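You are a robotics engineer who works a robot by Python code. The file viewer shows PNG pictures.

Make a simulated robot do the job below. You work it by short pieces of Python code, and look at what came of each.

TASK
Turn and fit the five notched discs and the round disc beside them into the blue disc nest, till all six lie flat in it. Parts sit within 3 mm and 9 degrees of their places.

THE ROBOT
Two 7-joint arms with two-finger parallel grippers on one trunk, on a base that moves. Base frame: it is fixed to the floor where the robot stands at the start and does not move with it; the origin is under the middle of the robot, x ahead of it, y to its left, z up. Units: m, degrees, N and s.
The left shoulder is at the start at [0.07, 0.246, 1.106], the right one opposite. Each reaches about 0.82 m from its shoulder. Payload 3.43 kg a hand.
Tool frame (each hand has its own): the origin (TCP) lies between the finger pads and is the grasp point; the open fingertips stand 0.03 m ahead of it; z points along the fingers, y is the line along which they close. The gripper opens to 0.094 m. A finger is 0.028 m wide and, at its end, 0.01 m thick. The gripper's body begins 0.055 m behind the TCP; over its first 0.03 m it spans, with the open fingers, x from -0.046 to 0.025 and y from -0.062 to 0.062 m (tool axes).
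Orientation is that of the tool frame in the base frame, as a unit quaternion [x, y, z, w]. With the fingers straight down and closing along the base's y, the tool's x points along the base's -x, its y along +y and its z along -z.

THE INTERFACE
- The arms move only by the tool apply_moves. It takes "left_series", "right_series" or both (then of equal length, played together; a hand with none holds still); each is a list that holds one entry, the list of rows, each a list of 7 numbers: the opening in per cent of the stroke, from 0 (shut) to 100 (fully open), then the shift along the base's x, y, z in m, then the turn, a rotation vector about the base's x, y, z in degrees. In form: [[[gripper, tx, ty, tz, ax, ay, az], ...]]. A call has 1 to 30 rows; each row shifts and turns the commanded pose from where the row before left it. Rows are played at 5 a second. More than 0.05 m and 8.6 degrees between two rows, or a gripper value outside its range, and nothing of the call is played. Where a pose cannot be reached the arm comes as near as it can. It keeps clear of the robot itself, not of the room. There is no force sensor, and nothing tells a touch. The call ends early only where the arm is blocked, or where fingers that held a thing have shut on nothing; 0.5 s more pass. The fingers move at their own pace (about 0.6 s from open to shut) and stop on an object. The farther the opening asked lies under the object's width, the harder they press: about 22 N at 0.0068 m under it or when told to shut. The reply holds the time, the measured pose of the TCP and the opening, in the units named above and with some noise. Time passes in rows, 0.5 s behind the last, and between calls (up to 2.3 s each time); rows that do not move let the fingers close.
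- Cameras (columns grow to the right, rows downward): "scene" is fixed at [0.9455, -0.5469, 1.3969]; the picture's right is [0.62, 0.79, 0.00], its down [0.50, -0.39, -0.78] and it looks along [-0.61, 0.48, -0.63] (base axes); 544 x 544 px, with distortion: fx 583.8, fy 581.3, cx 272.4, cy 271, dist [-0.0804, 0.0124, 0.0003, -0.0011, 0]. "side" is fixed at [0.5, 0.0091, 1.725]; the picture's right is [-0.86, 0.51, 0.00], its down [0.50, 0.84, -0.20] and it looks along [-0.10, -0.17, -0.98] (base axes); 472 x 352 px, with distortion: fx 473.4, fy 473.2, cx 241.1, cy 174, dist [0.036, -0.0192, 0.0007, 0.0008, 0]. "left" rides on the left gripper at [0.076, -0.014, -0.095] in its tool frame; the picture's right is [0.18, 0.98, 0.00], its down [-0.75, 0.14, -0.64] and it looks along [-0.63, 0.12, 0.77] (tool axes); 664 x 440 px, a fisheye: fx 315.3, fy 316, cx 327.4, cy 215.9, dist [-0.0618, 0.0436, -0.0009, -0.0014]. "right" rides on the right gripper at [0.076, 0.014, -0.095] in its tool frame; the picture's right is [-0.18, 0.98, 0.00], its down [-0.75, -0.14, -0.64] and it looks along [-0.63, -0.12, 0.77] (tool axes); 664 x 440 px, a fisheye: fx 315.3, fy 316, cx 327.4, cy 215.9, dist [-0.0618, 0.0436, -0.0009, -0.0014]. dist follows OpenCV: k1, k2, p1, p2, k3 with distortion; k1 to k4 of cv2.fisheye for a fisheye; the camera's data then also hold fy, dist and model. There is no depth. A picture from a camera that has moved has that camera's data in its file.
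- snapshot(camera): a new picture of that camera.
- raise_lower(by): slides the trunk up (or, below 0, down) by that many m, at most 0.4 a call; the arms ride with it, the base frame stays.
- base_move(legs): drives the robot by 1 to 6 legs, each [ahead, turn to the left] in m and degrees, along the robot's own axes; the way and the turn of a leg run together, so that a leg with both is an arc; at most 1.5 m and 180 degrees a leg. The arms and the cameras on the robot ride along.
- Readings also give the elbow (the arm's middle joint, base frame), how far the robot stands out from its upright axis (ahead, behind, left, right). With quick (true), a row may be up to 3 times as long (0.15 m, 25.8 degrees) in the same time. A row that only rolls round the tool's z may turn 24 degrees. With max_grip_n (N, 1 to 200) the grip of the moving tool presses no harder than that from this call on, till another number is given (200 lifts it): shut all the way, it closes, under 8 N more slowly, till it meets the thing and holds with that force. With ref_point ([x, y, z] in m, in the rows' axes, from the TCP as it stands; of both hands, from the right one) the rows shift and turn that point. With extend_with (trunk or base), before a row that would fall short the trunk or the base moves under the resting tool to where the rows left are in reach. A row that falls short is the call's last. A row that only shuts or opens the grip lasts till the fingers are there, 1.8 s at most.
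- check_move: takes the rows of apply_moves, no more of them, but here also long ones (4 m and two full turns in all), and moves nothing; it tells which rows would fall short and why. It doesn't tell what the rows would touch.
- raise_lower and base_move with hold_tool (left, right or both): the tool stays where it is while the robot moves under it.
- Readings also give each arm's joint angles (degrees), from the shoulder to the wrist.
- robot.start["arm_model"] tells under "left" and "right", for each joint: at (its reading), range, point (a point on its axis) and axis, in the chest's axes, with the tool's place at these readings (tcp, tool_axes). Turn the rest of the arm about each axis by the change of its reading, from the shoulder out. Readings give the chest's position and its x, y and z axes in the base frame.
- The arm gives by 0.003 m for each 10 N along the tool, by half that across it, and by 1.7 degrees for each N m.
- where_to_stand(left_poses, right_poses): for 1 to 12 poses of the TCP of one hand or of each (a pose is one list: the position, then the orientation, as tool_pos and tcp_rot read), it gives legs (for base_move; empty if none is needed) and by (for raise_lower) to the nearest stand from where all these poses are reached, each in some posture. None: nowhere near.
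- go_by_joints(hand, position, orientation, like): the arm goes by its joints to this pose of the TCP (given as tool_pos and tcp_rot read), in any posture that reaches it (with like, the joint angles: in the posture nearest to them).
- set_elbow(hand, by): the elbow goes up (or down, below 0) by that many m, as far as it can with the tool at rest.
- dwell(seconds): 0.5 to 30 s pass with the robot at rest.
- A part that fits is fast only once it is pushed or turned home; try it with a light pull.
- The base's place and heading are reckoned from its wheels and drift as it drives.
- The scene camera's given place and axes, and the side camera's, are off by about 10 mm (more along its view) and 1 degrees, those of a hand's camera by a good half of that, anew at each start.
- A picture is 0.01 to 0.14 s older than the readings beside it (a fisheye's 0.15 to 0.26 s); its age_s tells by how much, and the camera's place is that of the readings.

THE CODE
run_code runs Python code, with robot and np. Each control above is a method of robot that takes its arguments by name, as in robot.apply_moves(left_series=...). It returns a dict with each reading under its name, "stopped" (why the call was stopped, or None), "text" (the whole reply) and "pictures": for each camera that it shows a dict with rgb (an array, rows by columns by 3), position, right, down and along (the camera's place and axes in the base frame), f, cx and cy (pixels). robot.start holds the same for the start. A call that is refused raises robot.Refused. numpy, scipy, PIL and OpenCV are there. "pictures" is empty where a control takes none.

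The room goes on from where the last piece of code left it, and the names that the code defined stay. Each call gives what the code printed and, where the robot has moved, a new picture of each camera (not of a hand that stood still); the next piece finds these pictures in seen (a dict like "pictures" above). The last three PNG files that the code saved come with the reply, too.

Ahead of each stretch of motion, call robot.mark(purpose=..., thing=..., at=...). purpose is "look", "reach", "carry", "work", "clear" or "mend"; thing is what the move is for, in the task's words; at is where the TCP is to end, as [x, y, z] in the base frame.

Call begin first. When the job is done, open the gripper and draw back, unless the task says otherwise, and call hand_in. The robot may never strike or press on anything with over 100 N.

Request:
begin()

```text
The code runs in /workdir/runs/start0.
time: 0.0
left_tool_pos: [0.5539, 0.031, 1.0997]
left_tcp_rot: [0.0, 1.0, 0.0, -0.001]
left_finger_gap: 0.094
left_joint angles: [140.2, -3.3, 36.5, 63.9, 9.4, -97.7, 64.2]
left_elbow: [0.2726, 0.2117, 1.3125]
right_tool_pos: [0.2972, -0.3023, 1.1098]
right_tcp_rot: [0.001, 1.0, 0.0, 0.0]
right_finger_gap: 0.0939
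right_joint angles: [149.2, 84.9, 70.8, 133.6, 6.4, -152.0, 118.6]
right_elbow: [0.1043, -0.5309, 1.1454]
trunk travel left (down, up): [-0.686, 0.154]
robot x, y, heading: [0.0017, -0.0029, -0.0]
stands out: [0.613, 0.272, 0.309, 0.601]
chest position: [-0.0002, -0.0001, 1.1064]
chest axes: [[1.0, 0.0, -0.0001], [0.0, 1.0, 0.0002], [0.0001, -0.0002, 1.0]]
at 0 s; pictures: scene, right, left, side
```

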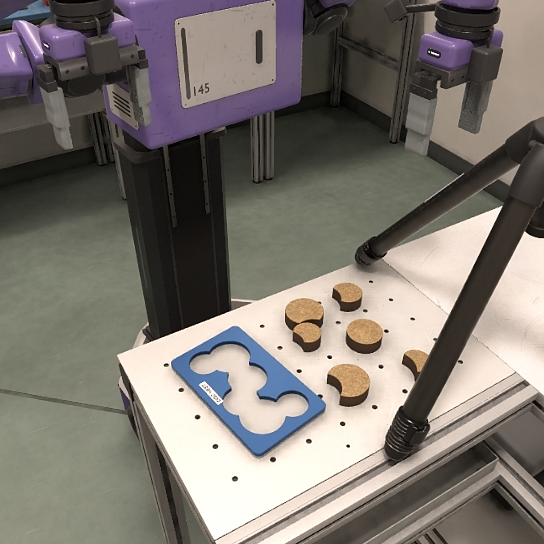

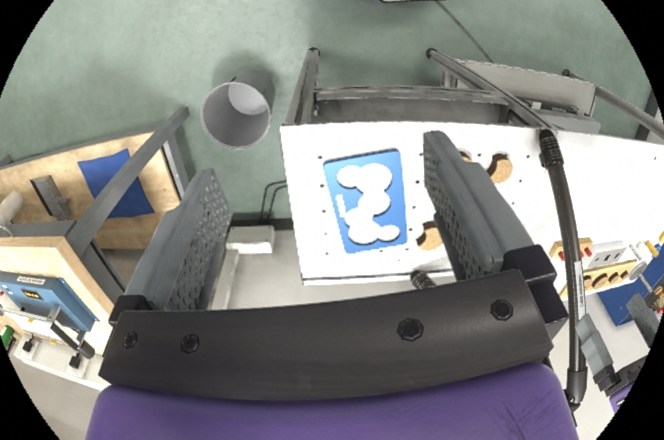

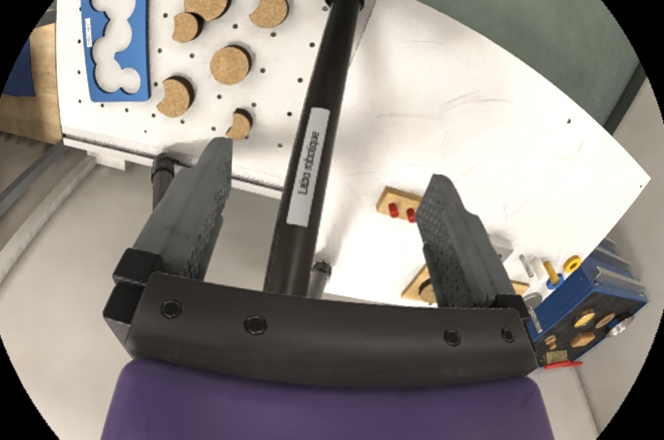

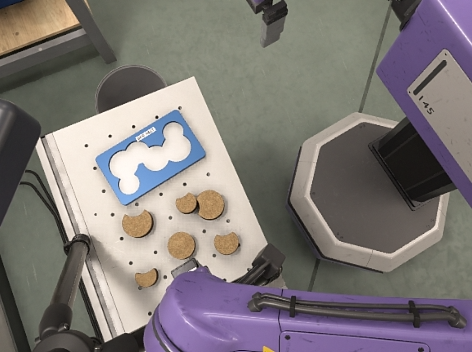

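```python
import cv2, json
from PIL import Image
S=robot.start
print(S.keys())
for k,p in S['pictures'].items():
    print(k,{a:(b if a!='rgb' else b.shape) for a,b in p.items()})
print(S['arm_model'])
def crop(rgb,x0,y0,x1,y1,s,name):
    im=cv2.resize(rgb[y0:y1,x0:x1],None,fx=s,fy=s,interpolation=cv2.INTER_CUBIC)
    Image.fromarray(im).save(name)
P=S['pictures']
crop(P['scene']['rgb'],150,250,450,480,4,'a.png')
crop(P['side']['rgb'],70,90,270,310,5,'b.png')
crop(P['left']['rgb'],50,0,350,200,4,'c.png')
```

```text
dict_keys(['stopped', 'text', 'time', 'left_tool_pos', 'left_tcp_rot', 'left_finger_gap', 'left_joint angles', 'left_elbow', 'right_tool_pos', 'right_tcp_rot', 'right_finger_gap', 'right_joint angles', 'right_elbow', 'trunk travel left (down, up)', 'robot x, y, heading', 'stands out', 'chest position', 'chest axes', 'pictures', 'arm_model'])
scene {'position': array([ 0.9455, -0.5469,  1.3969]), 'right': array([0.6187, 0.7856, 0.    ]), 'down': array([ 0.4965, -0.391 , -0.775 ]), 'along': array([-0.6088,  0.4795, -0.632 ]), 'f': 583.8, 'cx': 272.4, 'cy': 271.0, 'fy': 581.3, 'dist': array([-0.0804,  0.0124,  0.0003, -0.0011,  0.    ]), 'model': 'radial', 'age_s': 0.097, 'rgb': (544, 544, 3)}
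right {'position': array([ 0.2208, -0.2883,  1.2046]), 'right': array([ 0.1857,  0.9826, -0.0021]), 'down': array([ 0.7536, -0.1411,  0.6421]), 'along': array([ 0.6306, -0.1207, -0.7667]), 'f': 315.3, 'cx': 327.4, 'cy': 215.9, 'fy': 316.0, 'dist': array([-0.0618,  0.0436, -0.0009, -0.0014]), 'model': 'fisheye', 'age_s': 0.214, 'rgb': (440, 664, 3)}
left {'position': array([0.4813, 0.0159, 1.1951]), 'right': array([-0.1848,  0.9827, -0.0014]), 'down': array([0.7529, 0.1426, 0.6424]), 'along': array([ 0.6316,  0.1176, -0.7664]), 'f': 315.3, 'cx': 327.4, 'cy': 215.9, 'fy': 316.0, 'dist': array([-0.0618,  0.0436, -0.0009, -0.0014]), 'model': 'fisheye', 'age_s': 0.199, 'rgb': (440, 664, 3)}
side {'position': array([0.5   , 0.0091, 1.725 ]), 'right': array([-0.8584,  0.5129,  0.    ]), 'down': array([ 0.5022,  0.8404, -0.2038]), 'along': array([-0.1045, -0.1749, -0.979 ]), 'f': 473.4, 'cx': 241.1, 'cy': 174.0, 'fy': 473.2, 'dist': array([ 0.036 , -0.0192,  0.0007,  0.0008,  0.    ]), 'model': 'radial', 'age_s': 0.079, 'rgb': (352, 472, 3)}
{'left': {'at': [140.21, -3.32, 36.51, 63.92, 9.37, -97.73, 64.21], 'range': [[-66.0, 170.0], [-23.0, 147.0], [-147.0, 147.0], [2.0, 144.0], [-164.0, 164.0], [-164.0, 164.0], [-172.0, 172.0]], 'point': [[0.0699, 0.1772, 0.0], [0.0699, 0.2465, 0.0], [0.1253, 0.2414, 0.0667], [0.2725, 0.2121, 0.2061], [0.3691, 0.1585, 0.2178], [0.5546, 0.0314, 0.1841], [0.5547, 0.0314, 0.1291]], 'axis': [[0.0, -1.0, 0.0002], [-0.7685, 0.0001, 0.6399], [-0.6388, 0.0577, -0.7672], [0.487, 0.8023, -0.3451], [-0.8158, 0.5589, 0.1482], [-0.7802, -0.3764, 0.4996], [-0.001, 0.0005, 1.0]], 'slides': [False, False, False, False, False, False, False], 'tcp': [0.5548, 0.0313, -0.0059], 'tool_axes': [[-1.0, 0.0001, -0.001], [0.0001, 1.0, -0.0005], [0.001, -0.0005, -1.0]]},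 'right': {'at': [149.18, 84.94, 70.82, 133.59, 6.39, -151.99, 118.56], 'range': [[-66.0, 170.0], [-23.0, 147.0], [-147.0, 147.0], [2.0, 144.0], [-164.0, 164.0], [-164.0, 164.0], [-172.0, 172.0]], 'point': [[0.0699, -0.1769, 0.0001], [0.0699, -0.2461, 0.0001], [0.0738, -0.3326, 0.0067], [0.1056, -0.532, 0.0411], [0.1781, -0.4718, 0.0998], [0.2969, -0.3018, 0.1933], [0.2969, -0.3019, 0.1383]], 'axis': [[0.0, -1.0, 0.0002], [0.8589, -0.0001, -0.5122], [0.0452, -0.9961, 0.0759], [-0.6436, 0.0291, 0.7648], [0.5223, 0.7472, 0.411], [0.7612, 0.4126, -0.5004], [0.0005, -0.0015, -1.0]], 'slides': [False, False, False, False, False, False, False], 'tcp': [0.297, -0.3021, 0.0033], 'tool_axes': [[-1.0, 0.0009, -0.0005], [0.0009, 1.0, -0.0015], [0.0005, -0.0015, -1.0]]}}
at 0 s; pictures: a.png, b.png, c.png
```

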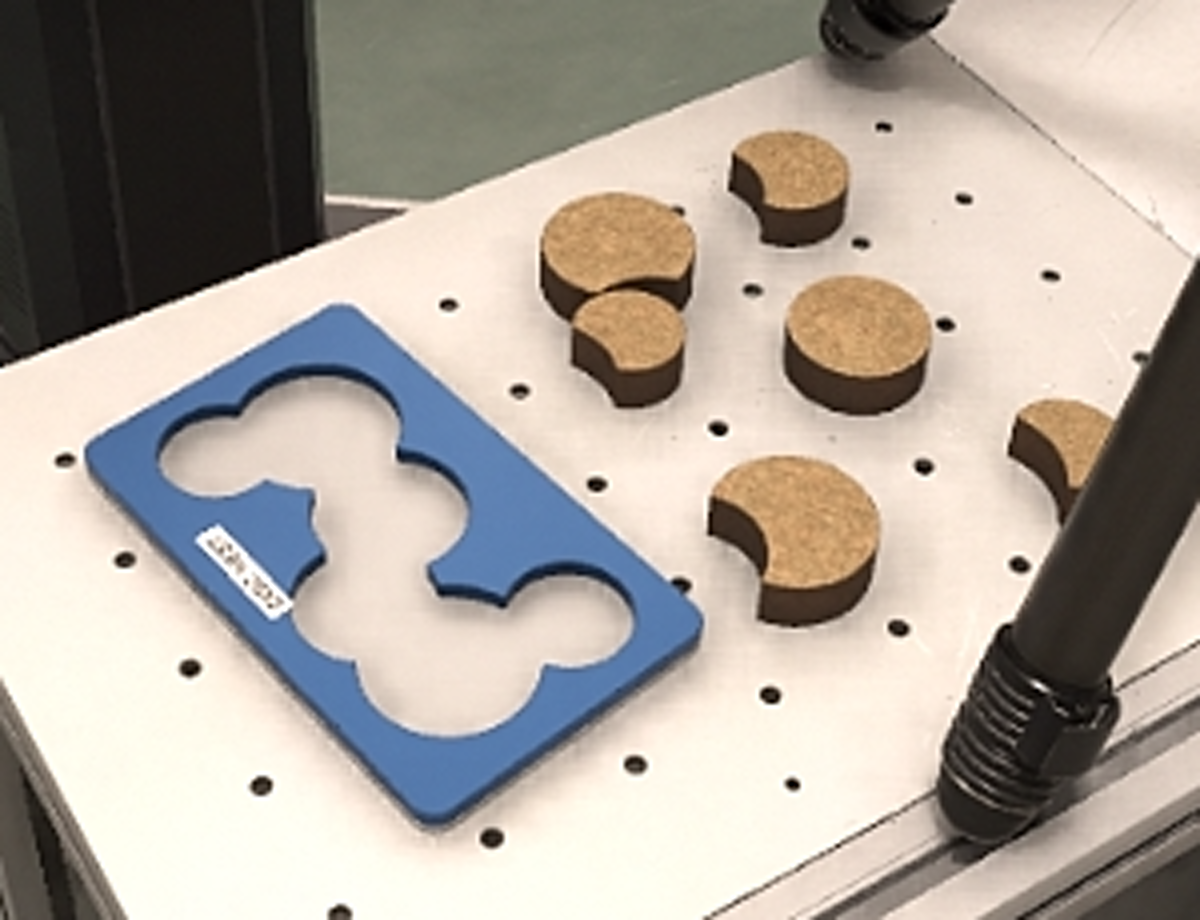

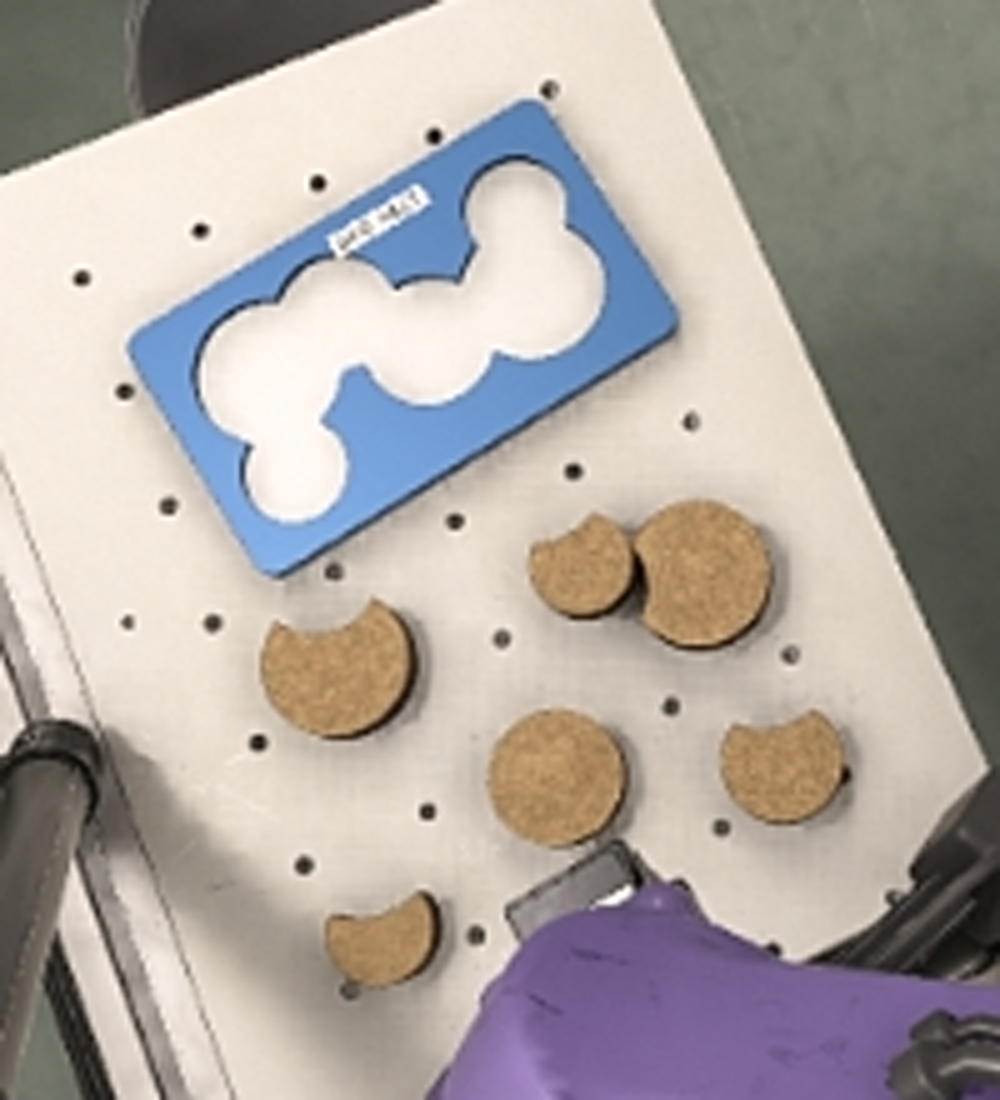

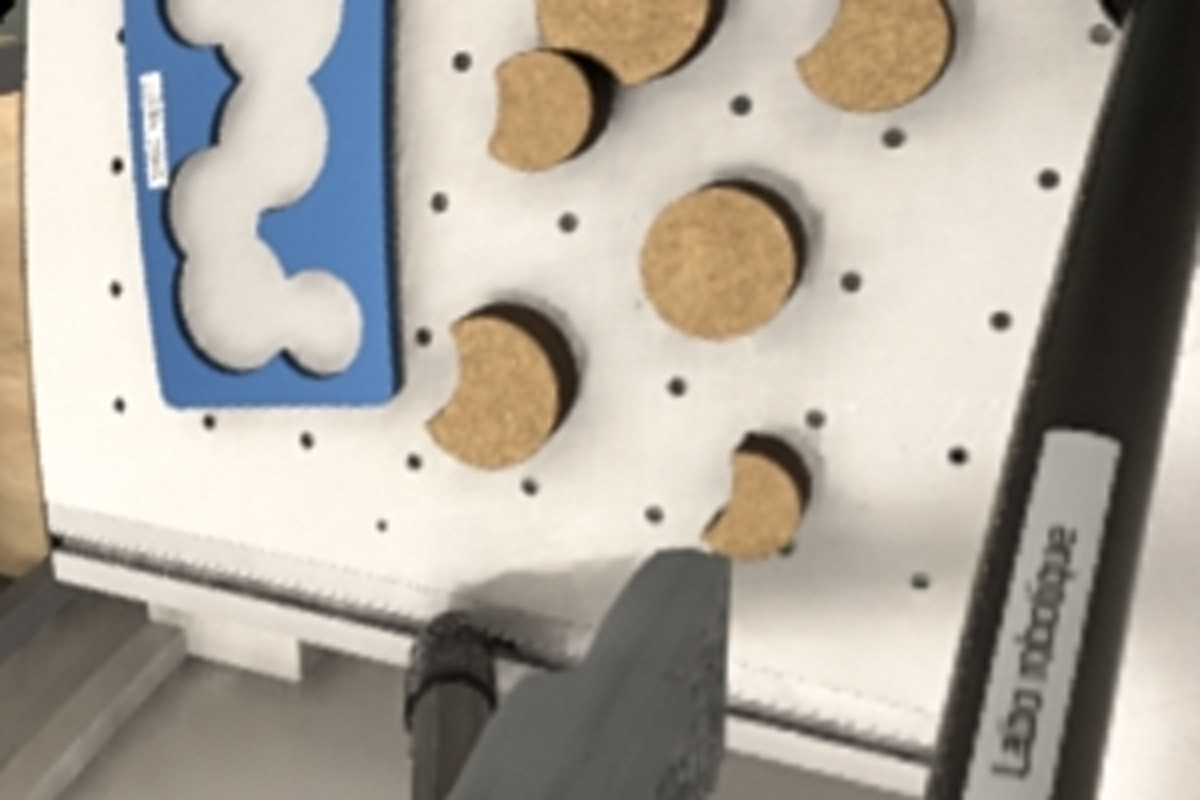

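```python
from scipy.spatial.transform import Rotation as Rot
from scipy.optimize import least_squares
def avgsnap(cam,n=8):
    ps=[robot.snapshot(camera=cam) for i in range(n)]
    p=dict(ps[-1]['pictures'][cam])
    p['rgbf']=np.mean([q['pictures'][cam]['rgb'].astype(np.float32) for q in ps],0)
    for k in ['position','right','down','along']:
        p[k]=np.mean([q['pictures'][cam][k] for q in ps],0)
    p['rgb']=np.clip(p['rgbf']+.5,0,255).astype(np.uint8)
    p['rd']=ps[-1]
    return p
A0={c:avgsnap(c) for c in ['scene','side','left','right']}
print(A0['left']['rd']['text'])
def camR(p):
    R=np.array([p['right'],p['down'],p['along']]).T
    u,s,vt=np.linalg.svd(R); return u@vt
def proj(p,X,R=None,t=None):
    R=camR(p) if R is None else R; t=p['position'] if t is None else t
    X=np.asarray(X,float); sh=X.shape[:-1]
    Xc=(X.reshape(-1,3)-t)@R
    d=p['dist']
    if p['model']=='fisheye':
        r=np.hypot(Xc[:,0],Xc[:,1])+1e-12; th=np.arctan2(r,Xc[:,2])
        td=th*(1+d[0]*th**2+d[1]*th**4+d[2]*th**6+d[3]*th**8)
        x=Xc[:,0]/r*td; y=Xc[:,1]/r*td
    else:
        a=Xc[:,0]/Xc[:,2]; b=Xc[:,1]/Xc[:,2]; r2=a*a+b*b
        k=1+d[0]*r2+d[1]*r2**2+d[4]*r2**3
        x=a*k+2*d[2]*a*b+d[3]*(r2+2*a*a); y=b*k+d[2]*(r2+2*b*b)+2*d[3]*a*b
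    return np.stack([p['f']*x+p['cx'],p['fy']*y+p['cy']],-1).reshape(sh+(2,))
def rays(p,uv,R=None):
    R=camR(p) if R is None else R
    uv=np.asarray(uv,float).reshape(-1,2); d=p['dist']
    x=(uv[:,0]-p['cx'])/p['f']; y=(uv[:,1]-p['cy'])/p['fy']
    if p['model']=='fisheye':
        td=np.hypot(x,y)+1e-12; th=td.copy()
        for i in range(20):
            f=th*(1+d[0]*th**2+d[1]*th**4+d[2]*th**6+d[3]*th**8)-td
            th-=f/(1+3*d[0]*th**2+5*d[1]*th**4+7*d[2]*th**6+9*d[3]*th**8)
        v=np.stack([x/td*np.sin(th),y/td*np.sin(th),np.cos(th)],-1)
    else:
        a=x.copy();b=y.copy()
        for i in range(20):
            r2=a*a+b*b;k=1+d[0]*r2+d[1]*r2**2+d[4]*r2**3
            a,b=(x-2*d[2]*a*b-d[3]*(r2+2*a*a))/k,(y-d[2]*(r2+2*b*b)-2*d[3]*a*b)/k
        v=np.stack([a,b,np.ones_like(a)],-1); v/=np.linalg.norm(v,axis=1)[:,None]
    return v@R.T
def onz(p,uv,z):
    v=rays(p,uv); t=p['position']
    return t+v*((z-t[2])/v[:,2])[:,None]
def tri(obs):
    A=np.zeros((3,3));b=np.zeros(3)
    for p,uv in obs:
        v=rays(p,uv)[0];M=np.eye(3)-np.outer(v,v);A+=M;b+=M@p['position']
    X=np.linalg.solve(A,b)
    return X,[np.round(proj(p,X)-uv,1) for p,uv in obs]
sc,sd,lf,rt=[A0[c] for c in ['scene','side','left','right']]
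print(tri([(sc,(364.3,331.5)),(sd,(180.7,245.3)),(lf,(229,65))]))
print(tri([(sc,(348,445.6)),(sd,(95.2,214)),(lf,(145,131))]))
print(tri([(sc,(166,364.5)),(sd,(179.5,107.5))]))
crop(sc['rgb'],100,180,544,544,3,'a.png')
crop(sd['rgb'],0,60,300,352,4,'b.png')
crop(rt['rgb'],270,110,620,330,4,'c.png')
```

```text
taken
(array([ 0.57429556, -0.09112806,  0.82015307]), [array([ 0.4, -0. ]), array([-0.6,  1.4]), array([-1.5, -2.1])])
(array([ 0.68787436, -0.23020229,  0.80466332]), [array([0.1, 0.2]), array([-0.1,  1.6]), array([-1.5, -1.1])])
(array([ 0.44100905, -0.33601957,  0.80553183]), [array([-2.5, -0.7]), array([-0.3,  1.7])])
at 0 s; pictures: a.png, b.png, c.png
```

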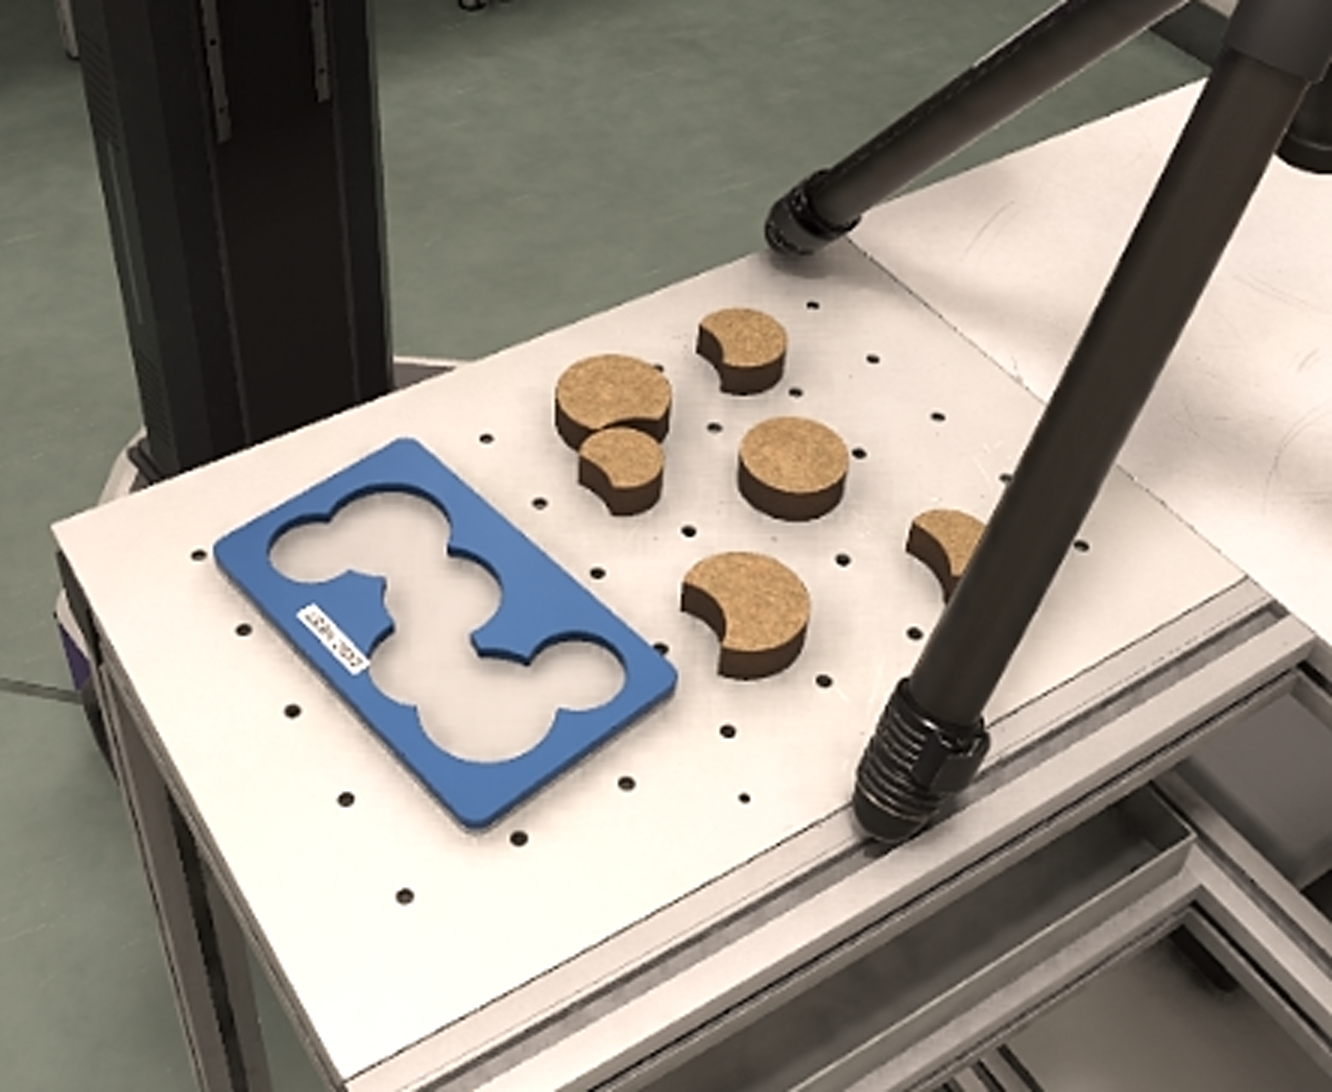

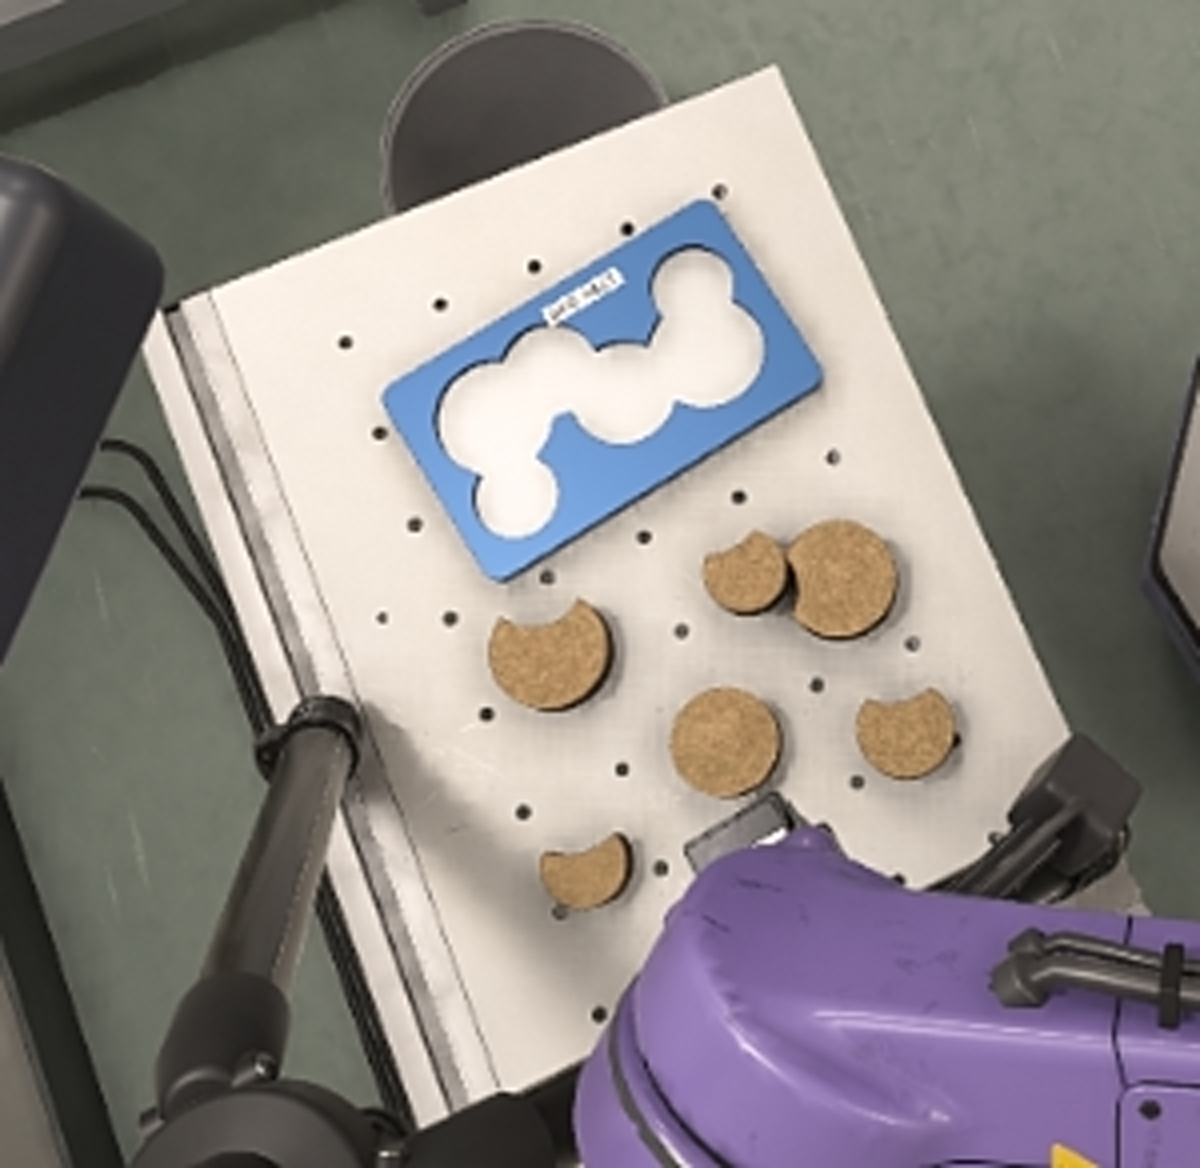

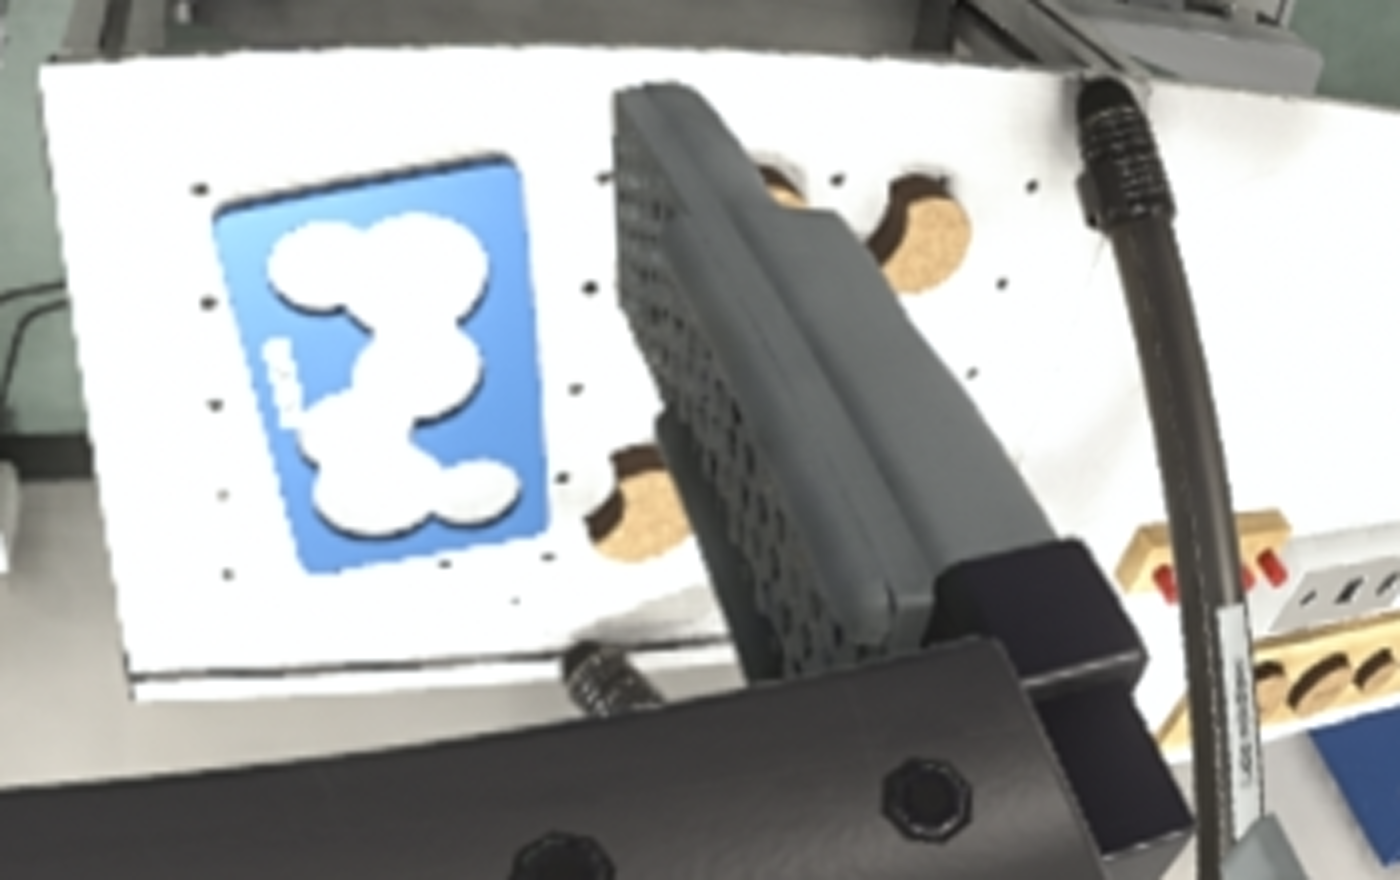

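```python
from scipy import ndimage as ndi
def blobs(p,ks=13,thr=0.25,amin=2,amax=400):
    g=p['rgb'].astype(np.float32).mean(2)
    bg=cv2.morphologyEx(g,cv2.MORPH_CLOSE,cv2.getStructuringElement(cv2.MORPH_ELLIPSE,(ks,ks)))
    d=(bg-g)/np.maximum(bg,1)
    m=(d>thr)&(bg>120)
    lab,n=ndi.label(m); out=[]
    for i,sl in enumerate(ndi.find_objects(lab)):
        y0,y1,x0,x1=sl[0].start-4,sl[0].stop+4,sl[1].start-4,sl[1].stop+4
        if y0<0 or x0<0 or y1>g.shape[0] or x1>g.shape[1]: continue
        mm=lab[y0:y1,x0:x1]==i+1; a=mm.sum()
        if a<amin or a>amax: continue
        m2=ndi.binary_dilation(mm,iterations=1,structure=np.ones((3,3)))
        ring=ndi.binary_dilation(m2,iterations=1)&~m2
        gg=g[y0:y1,x0:x1]; b=np.median(gg[ring])
        if gg[ring].min()<0.78*b: continue
        w=np.clip(b-gg,0,None)*m2
        w=np.minimum(w,0.5*b)
        yy,xx=np.mgrid[y0:y1,x0:x1]
        out.append([(w*xx).sum()/w.sum(),(w*yy).sum()/w.sum(),a])
    return np.array(out)
np.set_printoptions(suppress=True,precision=4,linewidth=150)
for c in A0:
    b=blobs(A0[c]); X=onz(A0[c],b[:,:2],0.803)
    k=(X[:,0]>0.4)&(X[:,0]<0.72)&(X[:,1]>-0.4)&(X[:,1]<0.06)
    print(c); print(np.c_[b[k],X[k,:2]])
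```

```text
scene
[[397.7518 272.894   11.       0.5021   0.0593]
 [404.1451 277.8492   2.       0.5169   0.058 ]
 [370.4686 281.1523   9.       0.4893   0.0097]
 [348.6592 283.4776   2.       0.472   -0.0214]
 [349.8949 283.9593   2.       0.474   -0.0207]
 [390.4869 299.2176  11.       0.5385   0.0029]
 [364.6941 310.1872  12.       0.5314  -0.0456]
 [412.1225 318.5083  13.       0.5877  -0.0035]
 [337.7091 322.1371  14.       0.5251  -0.0948]
 [261.725  325.7692  13.       0.4626  -0.1861]
 [199.3974 345.3761   4.       0.4399  -0.2782]
 [279.464  347.3553  17.       0.5117  -0.1928]
 [196.5016 347.0703   2.       0.4401  -0.2831]
 [192.0947 349.5248  10.       0.4403  -0.2904]
 [187.322  352.2322   2.       0.4406  -0.2984]
 [185.4577 353.1373   2.       0.4404  -0.3013]
 [329.0948 356.5597  17.       0.5673  -0.1504]
 [165.9204 364.649   17.       0.4422  -0.3333]
 [347.4363 364.3924   2.       0.5933  -0.1406]
 [380.5185 366.1464  17.       0.6234  -0.1078]
 [298.6873 370.6112  18.       0.5608  -0.1993]
 [176.1486 371.291    2.       0.4609  -0.3285]
 [181.7812 376.911    2.       0.4739  -0.3277]
 [365.3112 377.9947   2.       0.6253  -0.1387]
 [186.5795 382.0858   8.       0.4854  -0.3274]
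 [180.9149 389.4502  19.       0.4914  -0.3397]
 [310.9831 391.3418   8.       0.5976  -0.2096]
 [374.1911 406.5849  19.       0.6657  -0.1634]
 [197.0729 416.6103  23.       0.5406  -0.3465]
 [342.2179 423.2772  20.       0.6591  -0.2124]
 [308.4085 440.728   26.       0.6524  -0.2614]
 [214.8823 446.0402  23.       0.5897  -0.3531]
 [347.6193 445.6069  13.       0.6866  -0.2295]
 [272.4228 458.8518  26.       0.6454  -0.3104]
 [234.487  478.3558  28.       0.6389  -0.3597]]
side
[[178.302   80.8571   2.       0.4121  -0.3916]
 [133.1675 126.3262  10.       0.5388  -0.3528]
 [155.1774 131.379    2.       0.5057  -0.3207]
 [109.6496 135.7407   9.       0.5889  -0.3596]
 [ 85.9134 145.2062   9.       0.6389  -0.3664]
 [207.7527 173.9201  11.       0.4584  -0.1898]
 [118.3015 183.9031  18.       0.6202  -0.2631]
 [108.1936 181.4191   2.       0.635   -0.2777]
 [184.2603 183.886   10.       0.5084  -0.1962]
 [ 71.9465 187.3886   2.       0.7015  -0.3036]
 [103.3115 190.6383  13.       0.6518  -0.2662]
 [160.4605 193.7529  10.       0.5584  -0.203 ]
 [194.3455 207.868   93.       0.515   -0.1444]
 [216.3653 214.4847  46.       0.4845  -0.1111]
 [ 95.1014 214.0279   7.       0.6868  -0.2333]
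 [112.1468 214.2235  11.       0.6586  -0.2159]
 [148.3209 227.281   78.       0.6104  -0.1573]
 [169.922  217.3231  10.       0.565   -0.1528]
 [123.5891 217.5271   2.       0.6425  -0.1987]
 [227.4955 220.4631  12.       0.4718  -0.0898]
 [203.8047 230.8001  11.       0.5214  -0.0961]
 [121.2813 238.1431  11.       0.665   -0.1657]
 [155.0911 251.8403   9.       0.6217  -0.1093]
 [213.9297 255.0038  10.       0.5278  -0.0461]
 [130.3725 262.6233  13.       0.6718  -0.1157]
 [155.3576 277.3697  51.       0.6441  -0.0671]
 [164.4704 276.6062  13.       0.6286  -0.0594]
 [215.2181 276.8536   4.       0.5462  -0.0095]
 [217.3443 278.0377   2.       0.5438  -0.0055]
 [219.2052 279.0607   2.       0.5418  -0.0021]
 [139.6748 287.1316  14.       0.6781  -0.0666]]
left
[[198.05    22.783  208.       0.5257  -0.1408]
 [164.9915  15.0587  21.       0.5146  -0.1896]
 [234.7152  25.8183  22.       0.5281  -0.0912]
 [272.8918  33.8594  23.       0.5346  -0.0419]
 [ 78.8381  40.9772  12.       0.5432  -0.3451]
 [311.6539  44.3609  23.       0.5417   0.0072]
 [243.5971  54.2486 178.       0.5651  -0.0756]
 [159.2357  50.2235  17.       0.5638  -0.197 ]
 [191.5319  55.2459  19.       0.5704  -0.1474]
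 [262.1124  70.0321  22.       0.5841  -0.0492]
 [ 78.5127  71.8294  10.       0.5926  -0.3524]
 [185.2279  86.879  279.       0.6162  -0.1557]
 [299.7307  79.8072  23.       0.5909   0.0004]
 [155.1261  83.8692  17.       0.6134  -0.2045]
 [218.8379  96.2321  19.       0.6266  -0.1051]
 [ 79.3856 100.8622   8.       0.6421  -0.3598]
 [104.4522 100.2145   2.       0.6408  -0.303 ]
 [253.205  104.5362  18.       0.6338  -0.0561]
 [101.9551 104.9211  10.       0.6489  -0.3097]
 [126.237  109.6023  12.       0.6557  -0.2606]
 [245.1367 115.3421 151.       0.651   -0.066 ]
 [289.0937 113.5894  19.       0.6403  -0.0065]
 [153.109  114.9992  12.       0.6625  -0.2109]
 [182.0152 121.1397  14.       0.6693  -0.1616]
 [213.1304 128.3096  16.       0.6762  -0.1122]
 [228.5486 129.8796  10.       0.6761  -0.0888]
 [144.9935 130.9317   5.       0.6903  -0.2285]
 [311.2967 150.6978 244.       0.6914   0.0318]
 [246.0003 136.6846  13.       0.6837  -0.0627]
 [279.5442 144.8774  13.       0.6897  -0.0137]]
right
[[361.0579 155.1773 240.       0.4472  -0.2821]
 [478.8901 154.5536   8.       0.4717  -0.0944]
 [527.6665 156.0903   7.       0.4844   0.0042]
 [319.5745 156.9192  12.       0.4393  -0.342 ]
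 [400.3684 175.6053   3.       0.4925  -0.2262]
 [417.0561 181.5518  11.       0.5079  -0.1997]
 [520.0513 180.4777   6.       0.5338  -0.0029]
 [321.6604 185.318   12.       0.4892  -0.3489]
 [512.5338 202.8629   4.       0.5833  -0.0095]
 [334.088  205.8134   2.       0.5322  -0.337 ]
 [413.4847 206.8148   9.       0.5582  -0.2066]
 [346.7458 209.2753   4.       0.5431  -0.3178]
 [323.3745 210.7828  10.       0.5392  -0.356 ]
 [410.1303 229.0556   8.       0.6079  -0.2131]
 [325.3063 233.1577   2.       0.5889  -0.3624]
 [406.6165 248.7815   5.       0.6575  -0.2202]
 [358.3782 249.5705   2.       0.6409  -0.3105]
 [380.6956 250.5046   5.       0.6517  -0.2696]
 [326.4681 253.1761   5.       0.6392  -0.37  ]]
at 0 s; pictures: none, as the robot has not moved
```

```python
G=np.array([0.4415,-0.338,0.803,np.radians(-7.7),0.05])
CAM={c:np.zeros(6) for c in A0}
def gridpts(ij,G):
    c,s=np.cos(G[3]),np.sin(G[3]); ij=np.asarray(ij,float)
    return np.stack([G[0]+G[4]*(c*ij[:,0]-s*ij[:,1]),G[1]+G[4]*(s*ij[:,0]+c*ij[:,1]),np.full(len(ij),G[2])],-1)
def corr(p,d):
    q=dict(p); R=camR(p); R2=R@Rot.from_rotvec(d[:3]).as_matrix()
    q['position']=p['position']+R@d[3:]; q['right'],q['down'],q['along']=R2.T
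    return q
ALLIJ=np.array([(i,j) for i in range(5) for j in range(8)])
def holeobs(p,cam,tol=0.008,**kw):
    q=corr(p,CAM[cam]); b=blobs(p,**kw)
    if len(b)==0: return np.zeros((0,2)),np.zeros((0,2))
    b=b[b[:,2]>=4]
    X=onz(q,b[:,:2],G[2]); g=gridpts(ALLIJ,G)
    D=np.linalg.norm(X[:,None]-g[None],axis=2); j=D.argmin(1); k=D.min(1)<tol
    return ALLIJ[j[k]],b[k,:2]
VIEWS=[]
for c in A0:
    ij,uv=holeobs(A0[c],c,amax=35); VIEWS.append(dict(cam=c,p=A0[c],ij=ij,uv=uv))
def BA(verbose=True):
    global G
    names=list(CAM)
    def res(x):
        g=x[:5]; r=[]
        for v in VIEWS:
            d=x[5+6*names.index(v['cam']):][:6]
            r.append(((proj(corr(v['p'],d),gridpts(v['ij'],g))-v['uv'])/0.2).ravel())
        for i,c in enumerate(names):
            d=x[5+6*i:][:6]; k=1 if c in('scene','side') else .55
            r.append(d/(k*np.array([.01,.01,.01,.006,.006,.01])))
        r.append([(g[4]-0.05)/0.0002])
        return np.concatenate(r)
    x0=np.concatenate([G]+[CAM[c] for c in names])
    s=least_squares(res,x0,loss='soft_l1',f_scale=2,x_scale=0.01)
    G=s.x[:5]
    for i,c in enumerate(names): CAM[c]=s.x[5+6*i:][:6]
    if verbose:
        print('G',G,np.degrees(G[3]),np.sqrt(np.diag(np.linalg.inv(s.jac.T@s.jac)))[:5])
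        for c in names: print(c,np.degrees(CAM[c][:3]),CAM[c][3:]*1000)
        for v in VIEWS:
            e=proj(corr(v['p'],CAM[v['cam']]),gridpts(v['ij'],G))-v['uv']; print(v['cam'],len(e),np.sqrt((e**2).mean()),np.abs(e).max())
BA()
def ortho(p,z,x0=0.40,x1=0.72,y0=-0.39,y1=0.0,res=0.0003):
    xs=np.arange(x0,x1,res); ys=np.arange(y0,y1,res)
    XX,YY=np.meshgrid(xs,ys,indexing='ij')
    uv=proj(p,np.stack([XX,YY,np.full_like(XX,z)],-1)).astype(np.float32)
    return cv2.remap(p['rgb'],uv[...,0],uv[...,1],cv2.INTER_CUBIC)
C0={c:corr(A0[c],CAM[c]) for c in A0}
print(tri([(C0['scene'],(364.0,331.3)),(C0['side'],(180.7,245.0)),(C0['left'],(228.8,65))]))
Image.fromarray(ortho(C0['side'],G[2]+.016)).save('a.png')
Image.fromarray(ortho(C0['scene'],G[2]+.016)).save('b.png')
```

```text
G [ 0.4397 -0.3341  0.8031 -0.1344  0.0501] -7.699081304548605 [0.0027 0.0024 0.0033 0.0035 0.0002]
scene [ 0.153   0.1757 -0.1022] [-3.5845 -0.2295 -6.4506]
side [-0.12    0.0815  0.1955] [-0.7902  2.647   6.1814]
left [ 0.3412  0.3139 -0.0168] [-1.4459 -0.5808 -4.8673]
right [0.1417 0.5982 0.3441] [2.6746 0.0169 2.0319]
scene 19 0.07461203991320492 0.2039771018298211
side 17 0.09960655832624377 0.3158845496852791
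left 22 0.1239889962537433 0.3825358480948182
right 13 0.08418122015721954 0.2421341323984052
(array([ 0.5722, -0.0902,  0.821 ]), [array([0.1, 0. ]), array([ 0.1, -0.1]), array([-0. ,  0.2])])
at 0 s; pictures: a.png, b.png
```

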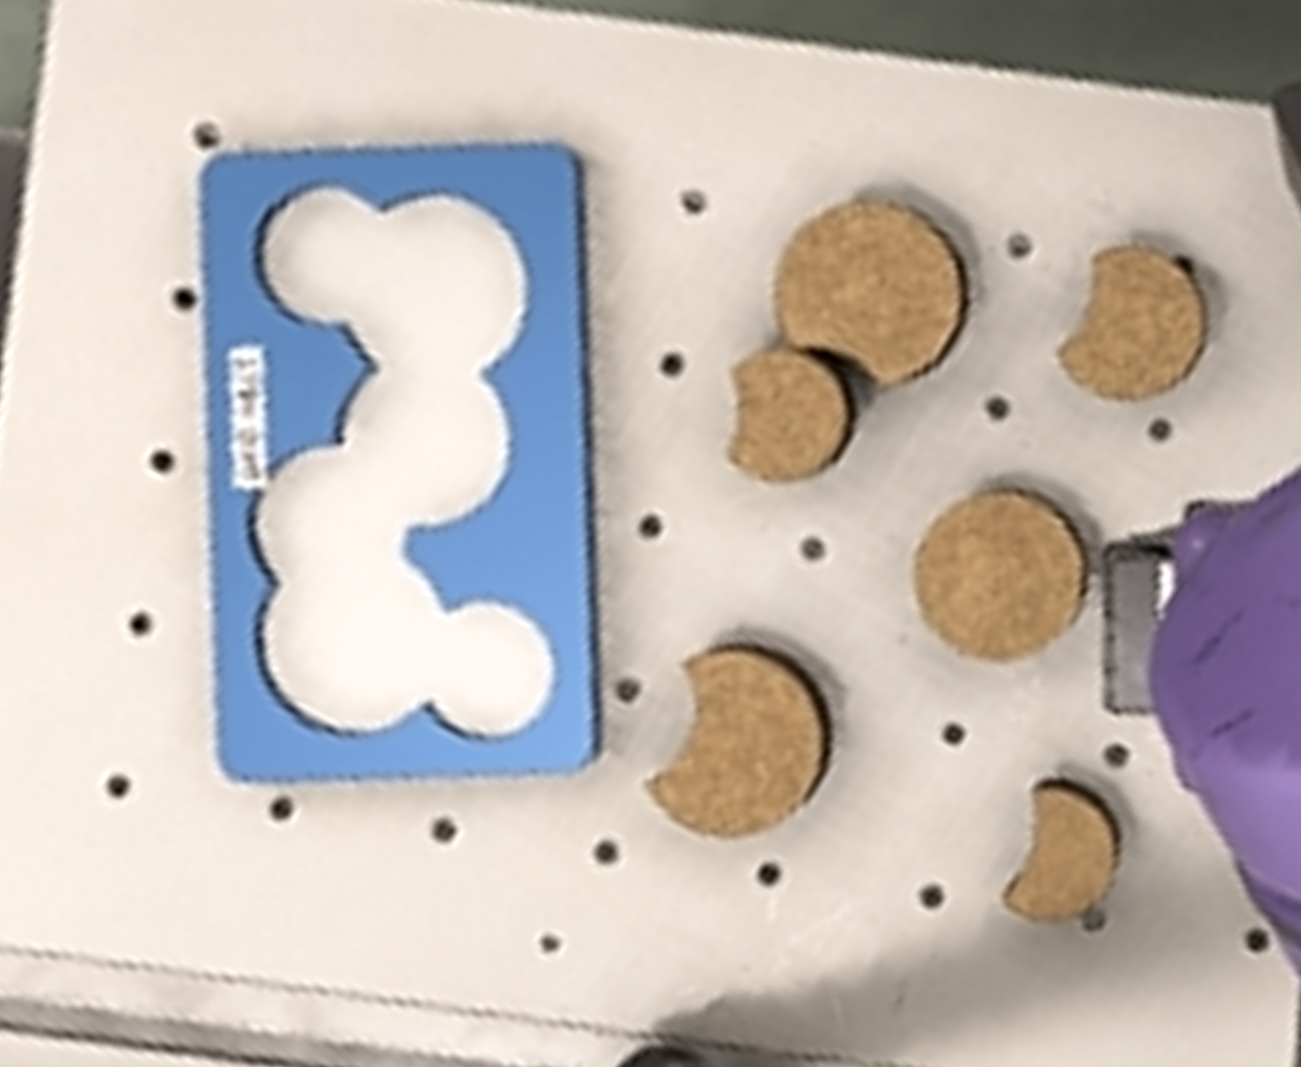

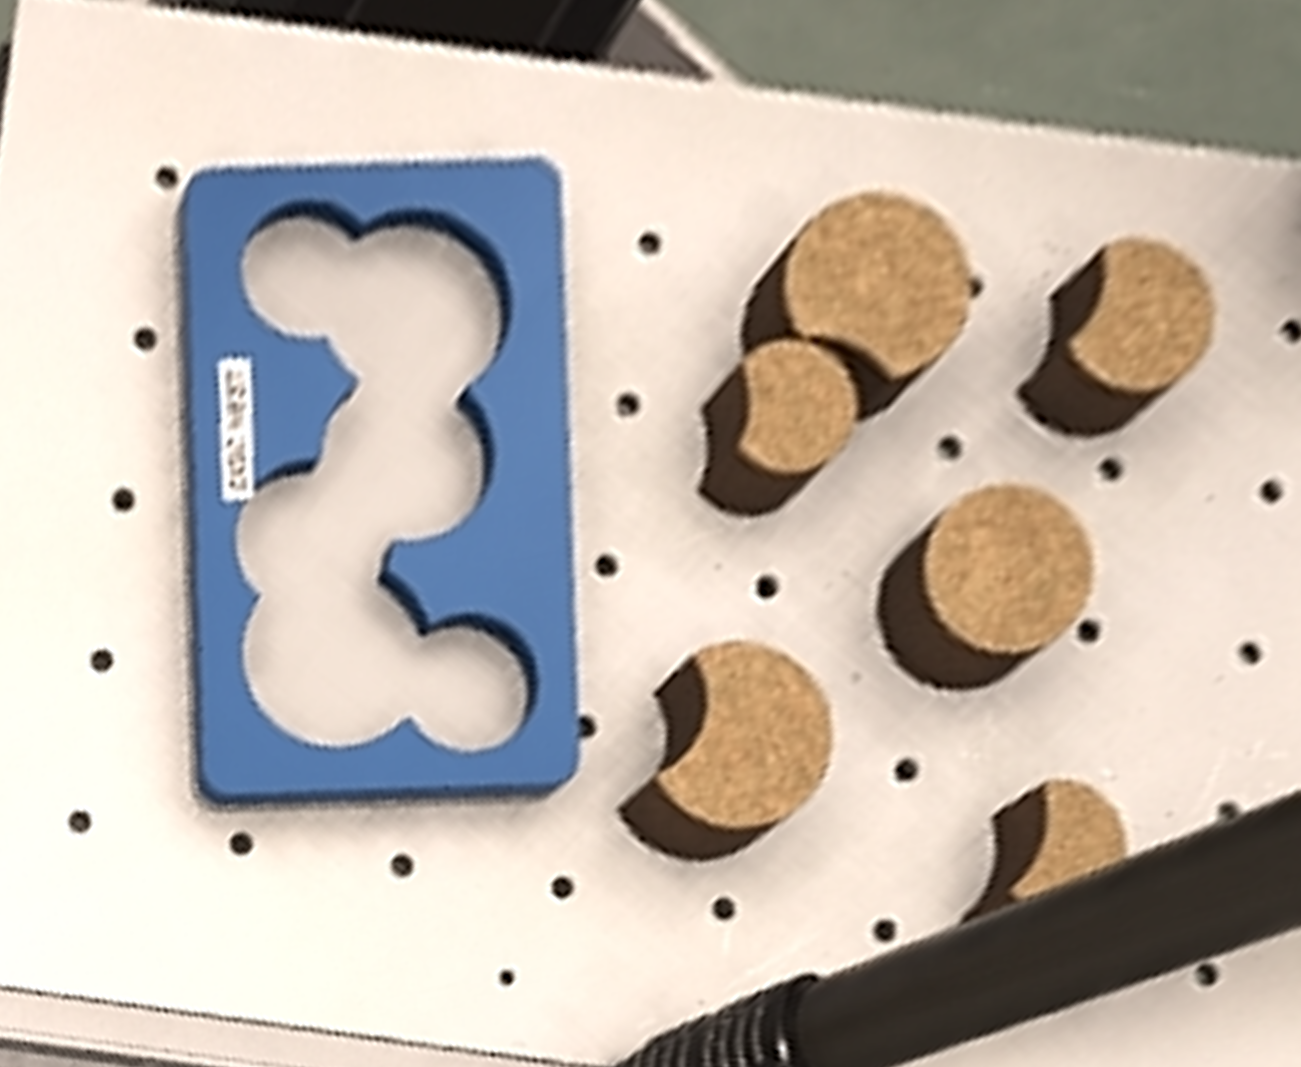

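```python
def o2w(r,c): return np.array([0.40+r*0.0003,-0.39+c*0.0003])
# disc: cx,cy,r,ang(notch dir),dist,rn
DISC={'A':[*o2w(292,868),.028,np.radians(-22),.046,.0255],
'B':[*o2w(415,780),.020,np.radians(-92),.0396,.028],
'C':[*o2w(322,1125),.023,np.radians(-109),.037,.0255],
'R':[*o2w(575,1000),.0255,0,1,.01],
'D':[*o2w(743,728),.028,np.radians(-108),.036,.023],
'E':[*o2w(855,1048),.020,np.radians(-105),.0335,.028]}
DISC={k:np.array(v) for k,v in DISC.items()}
def disc_pts(d,step=0.0015,margin=0.003):
    c=d[:2];r=d[2];cn=c+d[4]*np.array([np.cos(d[3]),np.sin(d[3])])
    a=np.arange(0,2*np.pi,step/r);n=np.c_[np.cos(a),np.sin(a)];P=c+r*n
    k=np.linalg.norm(P-cn,axis=1)>d[5]+margin
    a=np.arange(0,2*np.pi,step/d[5]);n2=np.c_[np.cos(a),np.sin(a)];P2=cn+d[5]*n2
    k2=np.linalg.norm(P2-c,axis=1)<r-margin
    return np.r_[P[k],P2[k2]],np.r_[n[k],-n2[k2]],np.r_[np.zeros(k.sum()),np.ones(k2.sum())].astype(int)
def sample(p,X):
    uv=proj(p,X); im=p.get('rgbf',p['rgb']).astype(np.float32)
    out=np.stack([ndi.map_coordinates(im[...,i],[uv[...,1],uv[...,0]],order=1,cval=np.nan) for i in range(3)],-1)
    return out,uv
def iscork(c): return (c[...,0]>c[...,2]*1.35)&(c[...,0]>105)&(c[...,1]>c[...,2]*1.15)
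def isblue(c): return (c[...,2]>c[...,0]*1.35)&(c[...,2]>100)&(c[...,1]>c[...,0]*1.1)
def edges(p,P,N,z,w,test,mincon=25):
    t=np.linspace(-w,w,41)
    X=np.concatenate([P[:,None]+N[:,None]*t[None,:,None],np.full((len(P),len(t),1),z)],-1)
    col,uv=sample(p,X); out=[]
    for i in range(len(P)):
        c=col[i]
        if np.isnan(c).any(): continue
        cin=c[:6].mean(0)
        if not test(cin): continue
        if test(c[-6:].mean(0)) and abs(c[-6:].mean()-cin.mean())<mincon: continue
        g=c@np.array([.299,.587,.114]); g0=g[:6].mean()
        dev=np.abs(g-g0); k=np.nonzero(dev>mincon*1.3)[0]
        if len(k)==0: continue
        dg=np.gradient(ndi.gaussian_filter1d(g,1.5)); j=np.argmax(np.abs(dg))
        s=np.sign(dg[j]); dg=dg*s
        lo=j
        while lo>0 and dg[lo-1]>0.35*dg[j]: lo-=1
        hi=j
        while hi<len(t)-1 and dg[hi+1]>0.35*dg[j]: hi+=1
        if lo==0 or hi==len(t)-1: continue
        ww=dg[lo:hi+1]-0.35*dg[j]; tt=(ww*t[lo:hi+1]).sum()/ww.sum()
        out.append([i,*proj(p,np.r_[P[i]+N[i]*tt,z]),s])
    return np.array(out).reshape(-1,4)
def disc_res(d,X,ty):
    cn=d[:2]+d[4]*np.array([np.cos(d[3]),np.sin(d[3])])
    return np.where(ty==0,np.linalg.norm(X[:,:2]-d[:2],axis=1)-d[2],d[5]-np.linalg.norm(X[:,:2]-cn,axis=1))
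def fit_disc(d,z,views,free=(0,1,2,3,4,5,6),ws=(0.005,0.004,0.004)):
    x=np.r_[d,z]; free=list(free)
    if d[4]>.5: free=[f for f in free if f not in(3,4,5)]
    for w in ws:
        P,N,ty=disc_pts(x[:6]); E=[edges(p,P,N,x[6],w,iscork) for p in views]
        def res(v):
            y=x.copy();y[free]=v
            return np.concatenate([disc_res(y[:6],onz(p,e[:,1:3],y[6]),ty[e[:,0].astype(int)]) for p,e in zip(views,E) if len(e)])*1000
        s=least_squares(res,x[free],loss='soft_l1',f_scale=.25,x_scale=np.array([.001,.001,.001,.03,.001,.001,.001])[free]); x[free]=s.x
    return x,np.sqrt(np.median(s.fun**2)),[len(e) for e in E]
V0=[C0[c] for c in ['scene','side','left']]
for k in DISC:
    x,e,n=fit_disc(DISC[k],0.821,V0); DISC[k]=x[:6]
    print(k,x[:3]*1000,np.degrees(x[3]).round(1),x[4:]*1000,'depth',((x[2]+x[5]-x[4])*1000).round(1),round(e,2),n)
NEST=np.array([[*o2w(255,325),.0205],[*o2w(287,432),.028],[*o2w(440,422),.0255],[*o2w(522,329),.023],[*o2w(640,355),.028],[*o2w(668,484),.0205]])
NEST[:,1]-=0.002;NEST[:,2]+=.0007
def nest_pts(Ns,step=0.0015,margin=0.003):
    Ps=[];Nn=[];ids=[]
    for i,c in enumerate(Ns):
        a=np.arange(0,2*np.pi,step/c[2]);n=np.c_[np.cos(a),np.sin(a)];P=c[:2]+c[2]*n
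        k=np.ones(len(P),bool)
        for j,o in enumerate(Ns):
            if j!=i: k&=np.linalg.norm(P-o[:2],axis=1)>o[2]+margin
        Ps.append(P[k]);Nn.append(-n[k]);ids+= [i]*k.sum()
    return np.concatenate(Ps),np.concatenate(Nn),np.array(ids)
def fit_nest(Ns,z,views,ws=(0.005,0.004,0.004),fz=True):
    x=np.r_[Ns.ravel(),z]
    for w in ws:
        P,N,ids=nest_pts(x[:18].reshape(6,3)); E=[]
        for p in views:
            # wall hidden: the top edge is seen; wall visible: the foot of the wall is the strong edge
            vis=((p['position'][:2]-P)*N).sum(1)>0
            e1=edges(p,P,N,x[18],w,isblue); e1=e1[~vis[e1[:,0].astype(int)]&(e1[:,3]>0)]
            e2=edges(p,P,N,G[2],w,lambda c:c[...,2]>c[...,0]*1.3); e2=e2[vis[e2[:,0].astype(int)]&(e2[:,3]>0)]
            E+=[(p,e1,1),(p,e2,0)]
        def res(v):
            M=v[:18].reshape(6,3); r=[]
            for p,e,top in E:
                if len(e)==0: continue
                X=onz(p,e[:,1:3],v[18] if top else G[2]); m=M[ids[e[:,0].astype(int)]]
                r.append(np.linalg.norm(X[:,:2]-m[:,:2],axis=1)-m[:,2])
            r.append((v-x)*0.01); r.append([(v[18]-z)*(0.01 if fz else 100)])
            return np.concatenate(r)*1000
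        s=least_squares(res,x,loss='soft_l1',f_scale=.25,x_scale=.001); x=s.x
    return x[:18].reshape(6,3),x[18],np.sqrt(np.median(s.fun**2)),[len(e[1]) for e in E]
NEST,ZN,e,n=fit_nest(NEST,0.809,V0)
print(NEST*1000,ZN,e,n)
for i in range(5):
    v=NEST[i+1,:2]-NEST[i,:2]; print(i,i+1,np.linalg.norm(v)*1000,np.degrees(np.arctan2(v[1],v[0])))
```

```text
A [ 488.6898 -129.501    28.1015] -23.4 [ 47.1537  28.0667 822.7717] depth 9.0 0.34 [103, 92, 43]
B [ 524.7251 -155.3709   20.0283] -92.5 [ 42.637   30.1689 822.8464] depth 7.6 0.23 [58, 63, 62]
C [497.5257 -51.7937  22.795 ] -110.5 [ 38.3064  25.6611 822.9998] depth 10.1 0.28 [87, 69, 56]
R [572.7067 -90.2235  25.2743] 0.0 [1000.       10.      822.4844] depth -964.7 0.22 [106, 99, 102]
D [ 622.6358 -170.6102   27.9121] -107.9 [ 34.6128  22.9824 822.8923] depth 16.3 0.27 [109, 102, 105]
E [655.3851 -75.4141  19.7504] -107.9 [ 31.8973  26.5153 822.9423] depth 14.4 0.3 [51, 46, 51]
[[ 476.297  -295.6651   20.7672]
 [ 487.1128 -262.5901   29.178 ]
 [ 531.5888 -265.0668   26.6414]
 [ 558.2643 -293.8948   24.2683]
 [ 591.778  -286.9553   29.3164]
 [ 601.5685 -246.5425   21.0029]] 0.8144542788914462 0.36945293585007033 [169, 83, 157, 181, 118, 81]
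0 1 34.79851034376601 71.89176705838514
1 2 44.54488366181088 -3.1873363543588575
2 3 39.27639409843308 -47.22083154556036
3 4 34.224572164356104 11.698630919405094
4 5 41.581824589806985 76.38171627290934
at 0 s; pictures: none, as the robot has not moved
```

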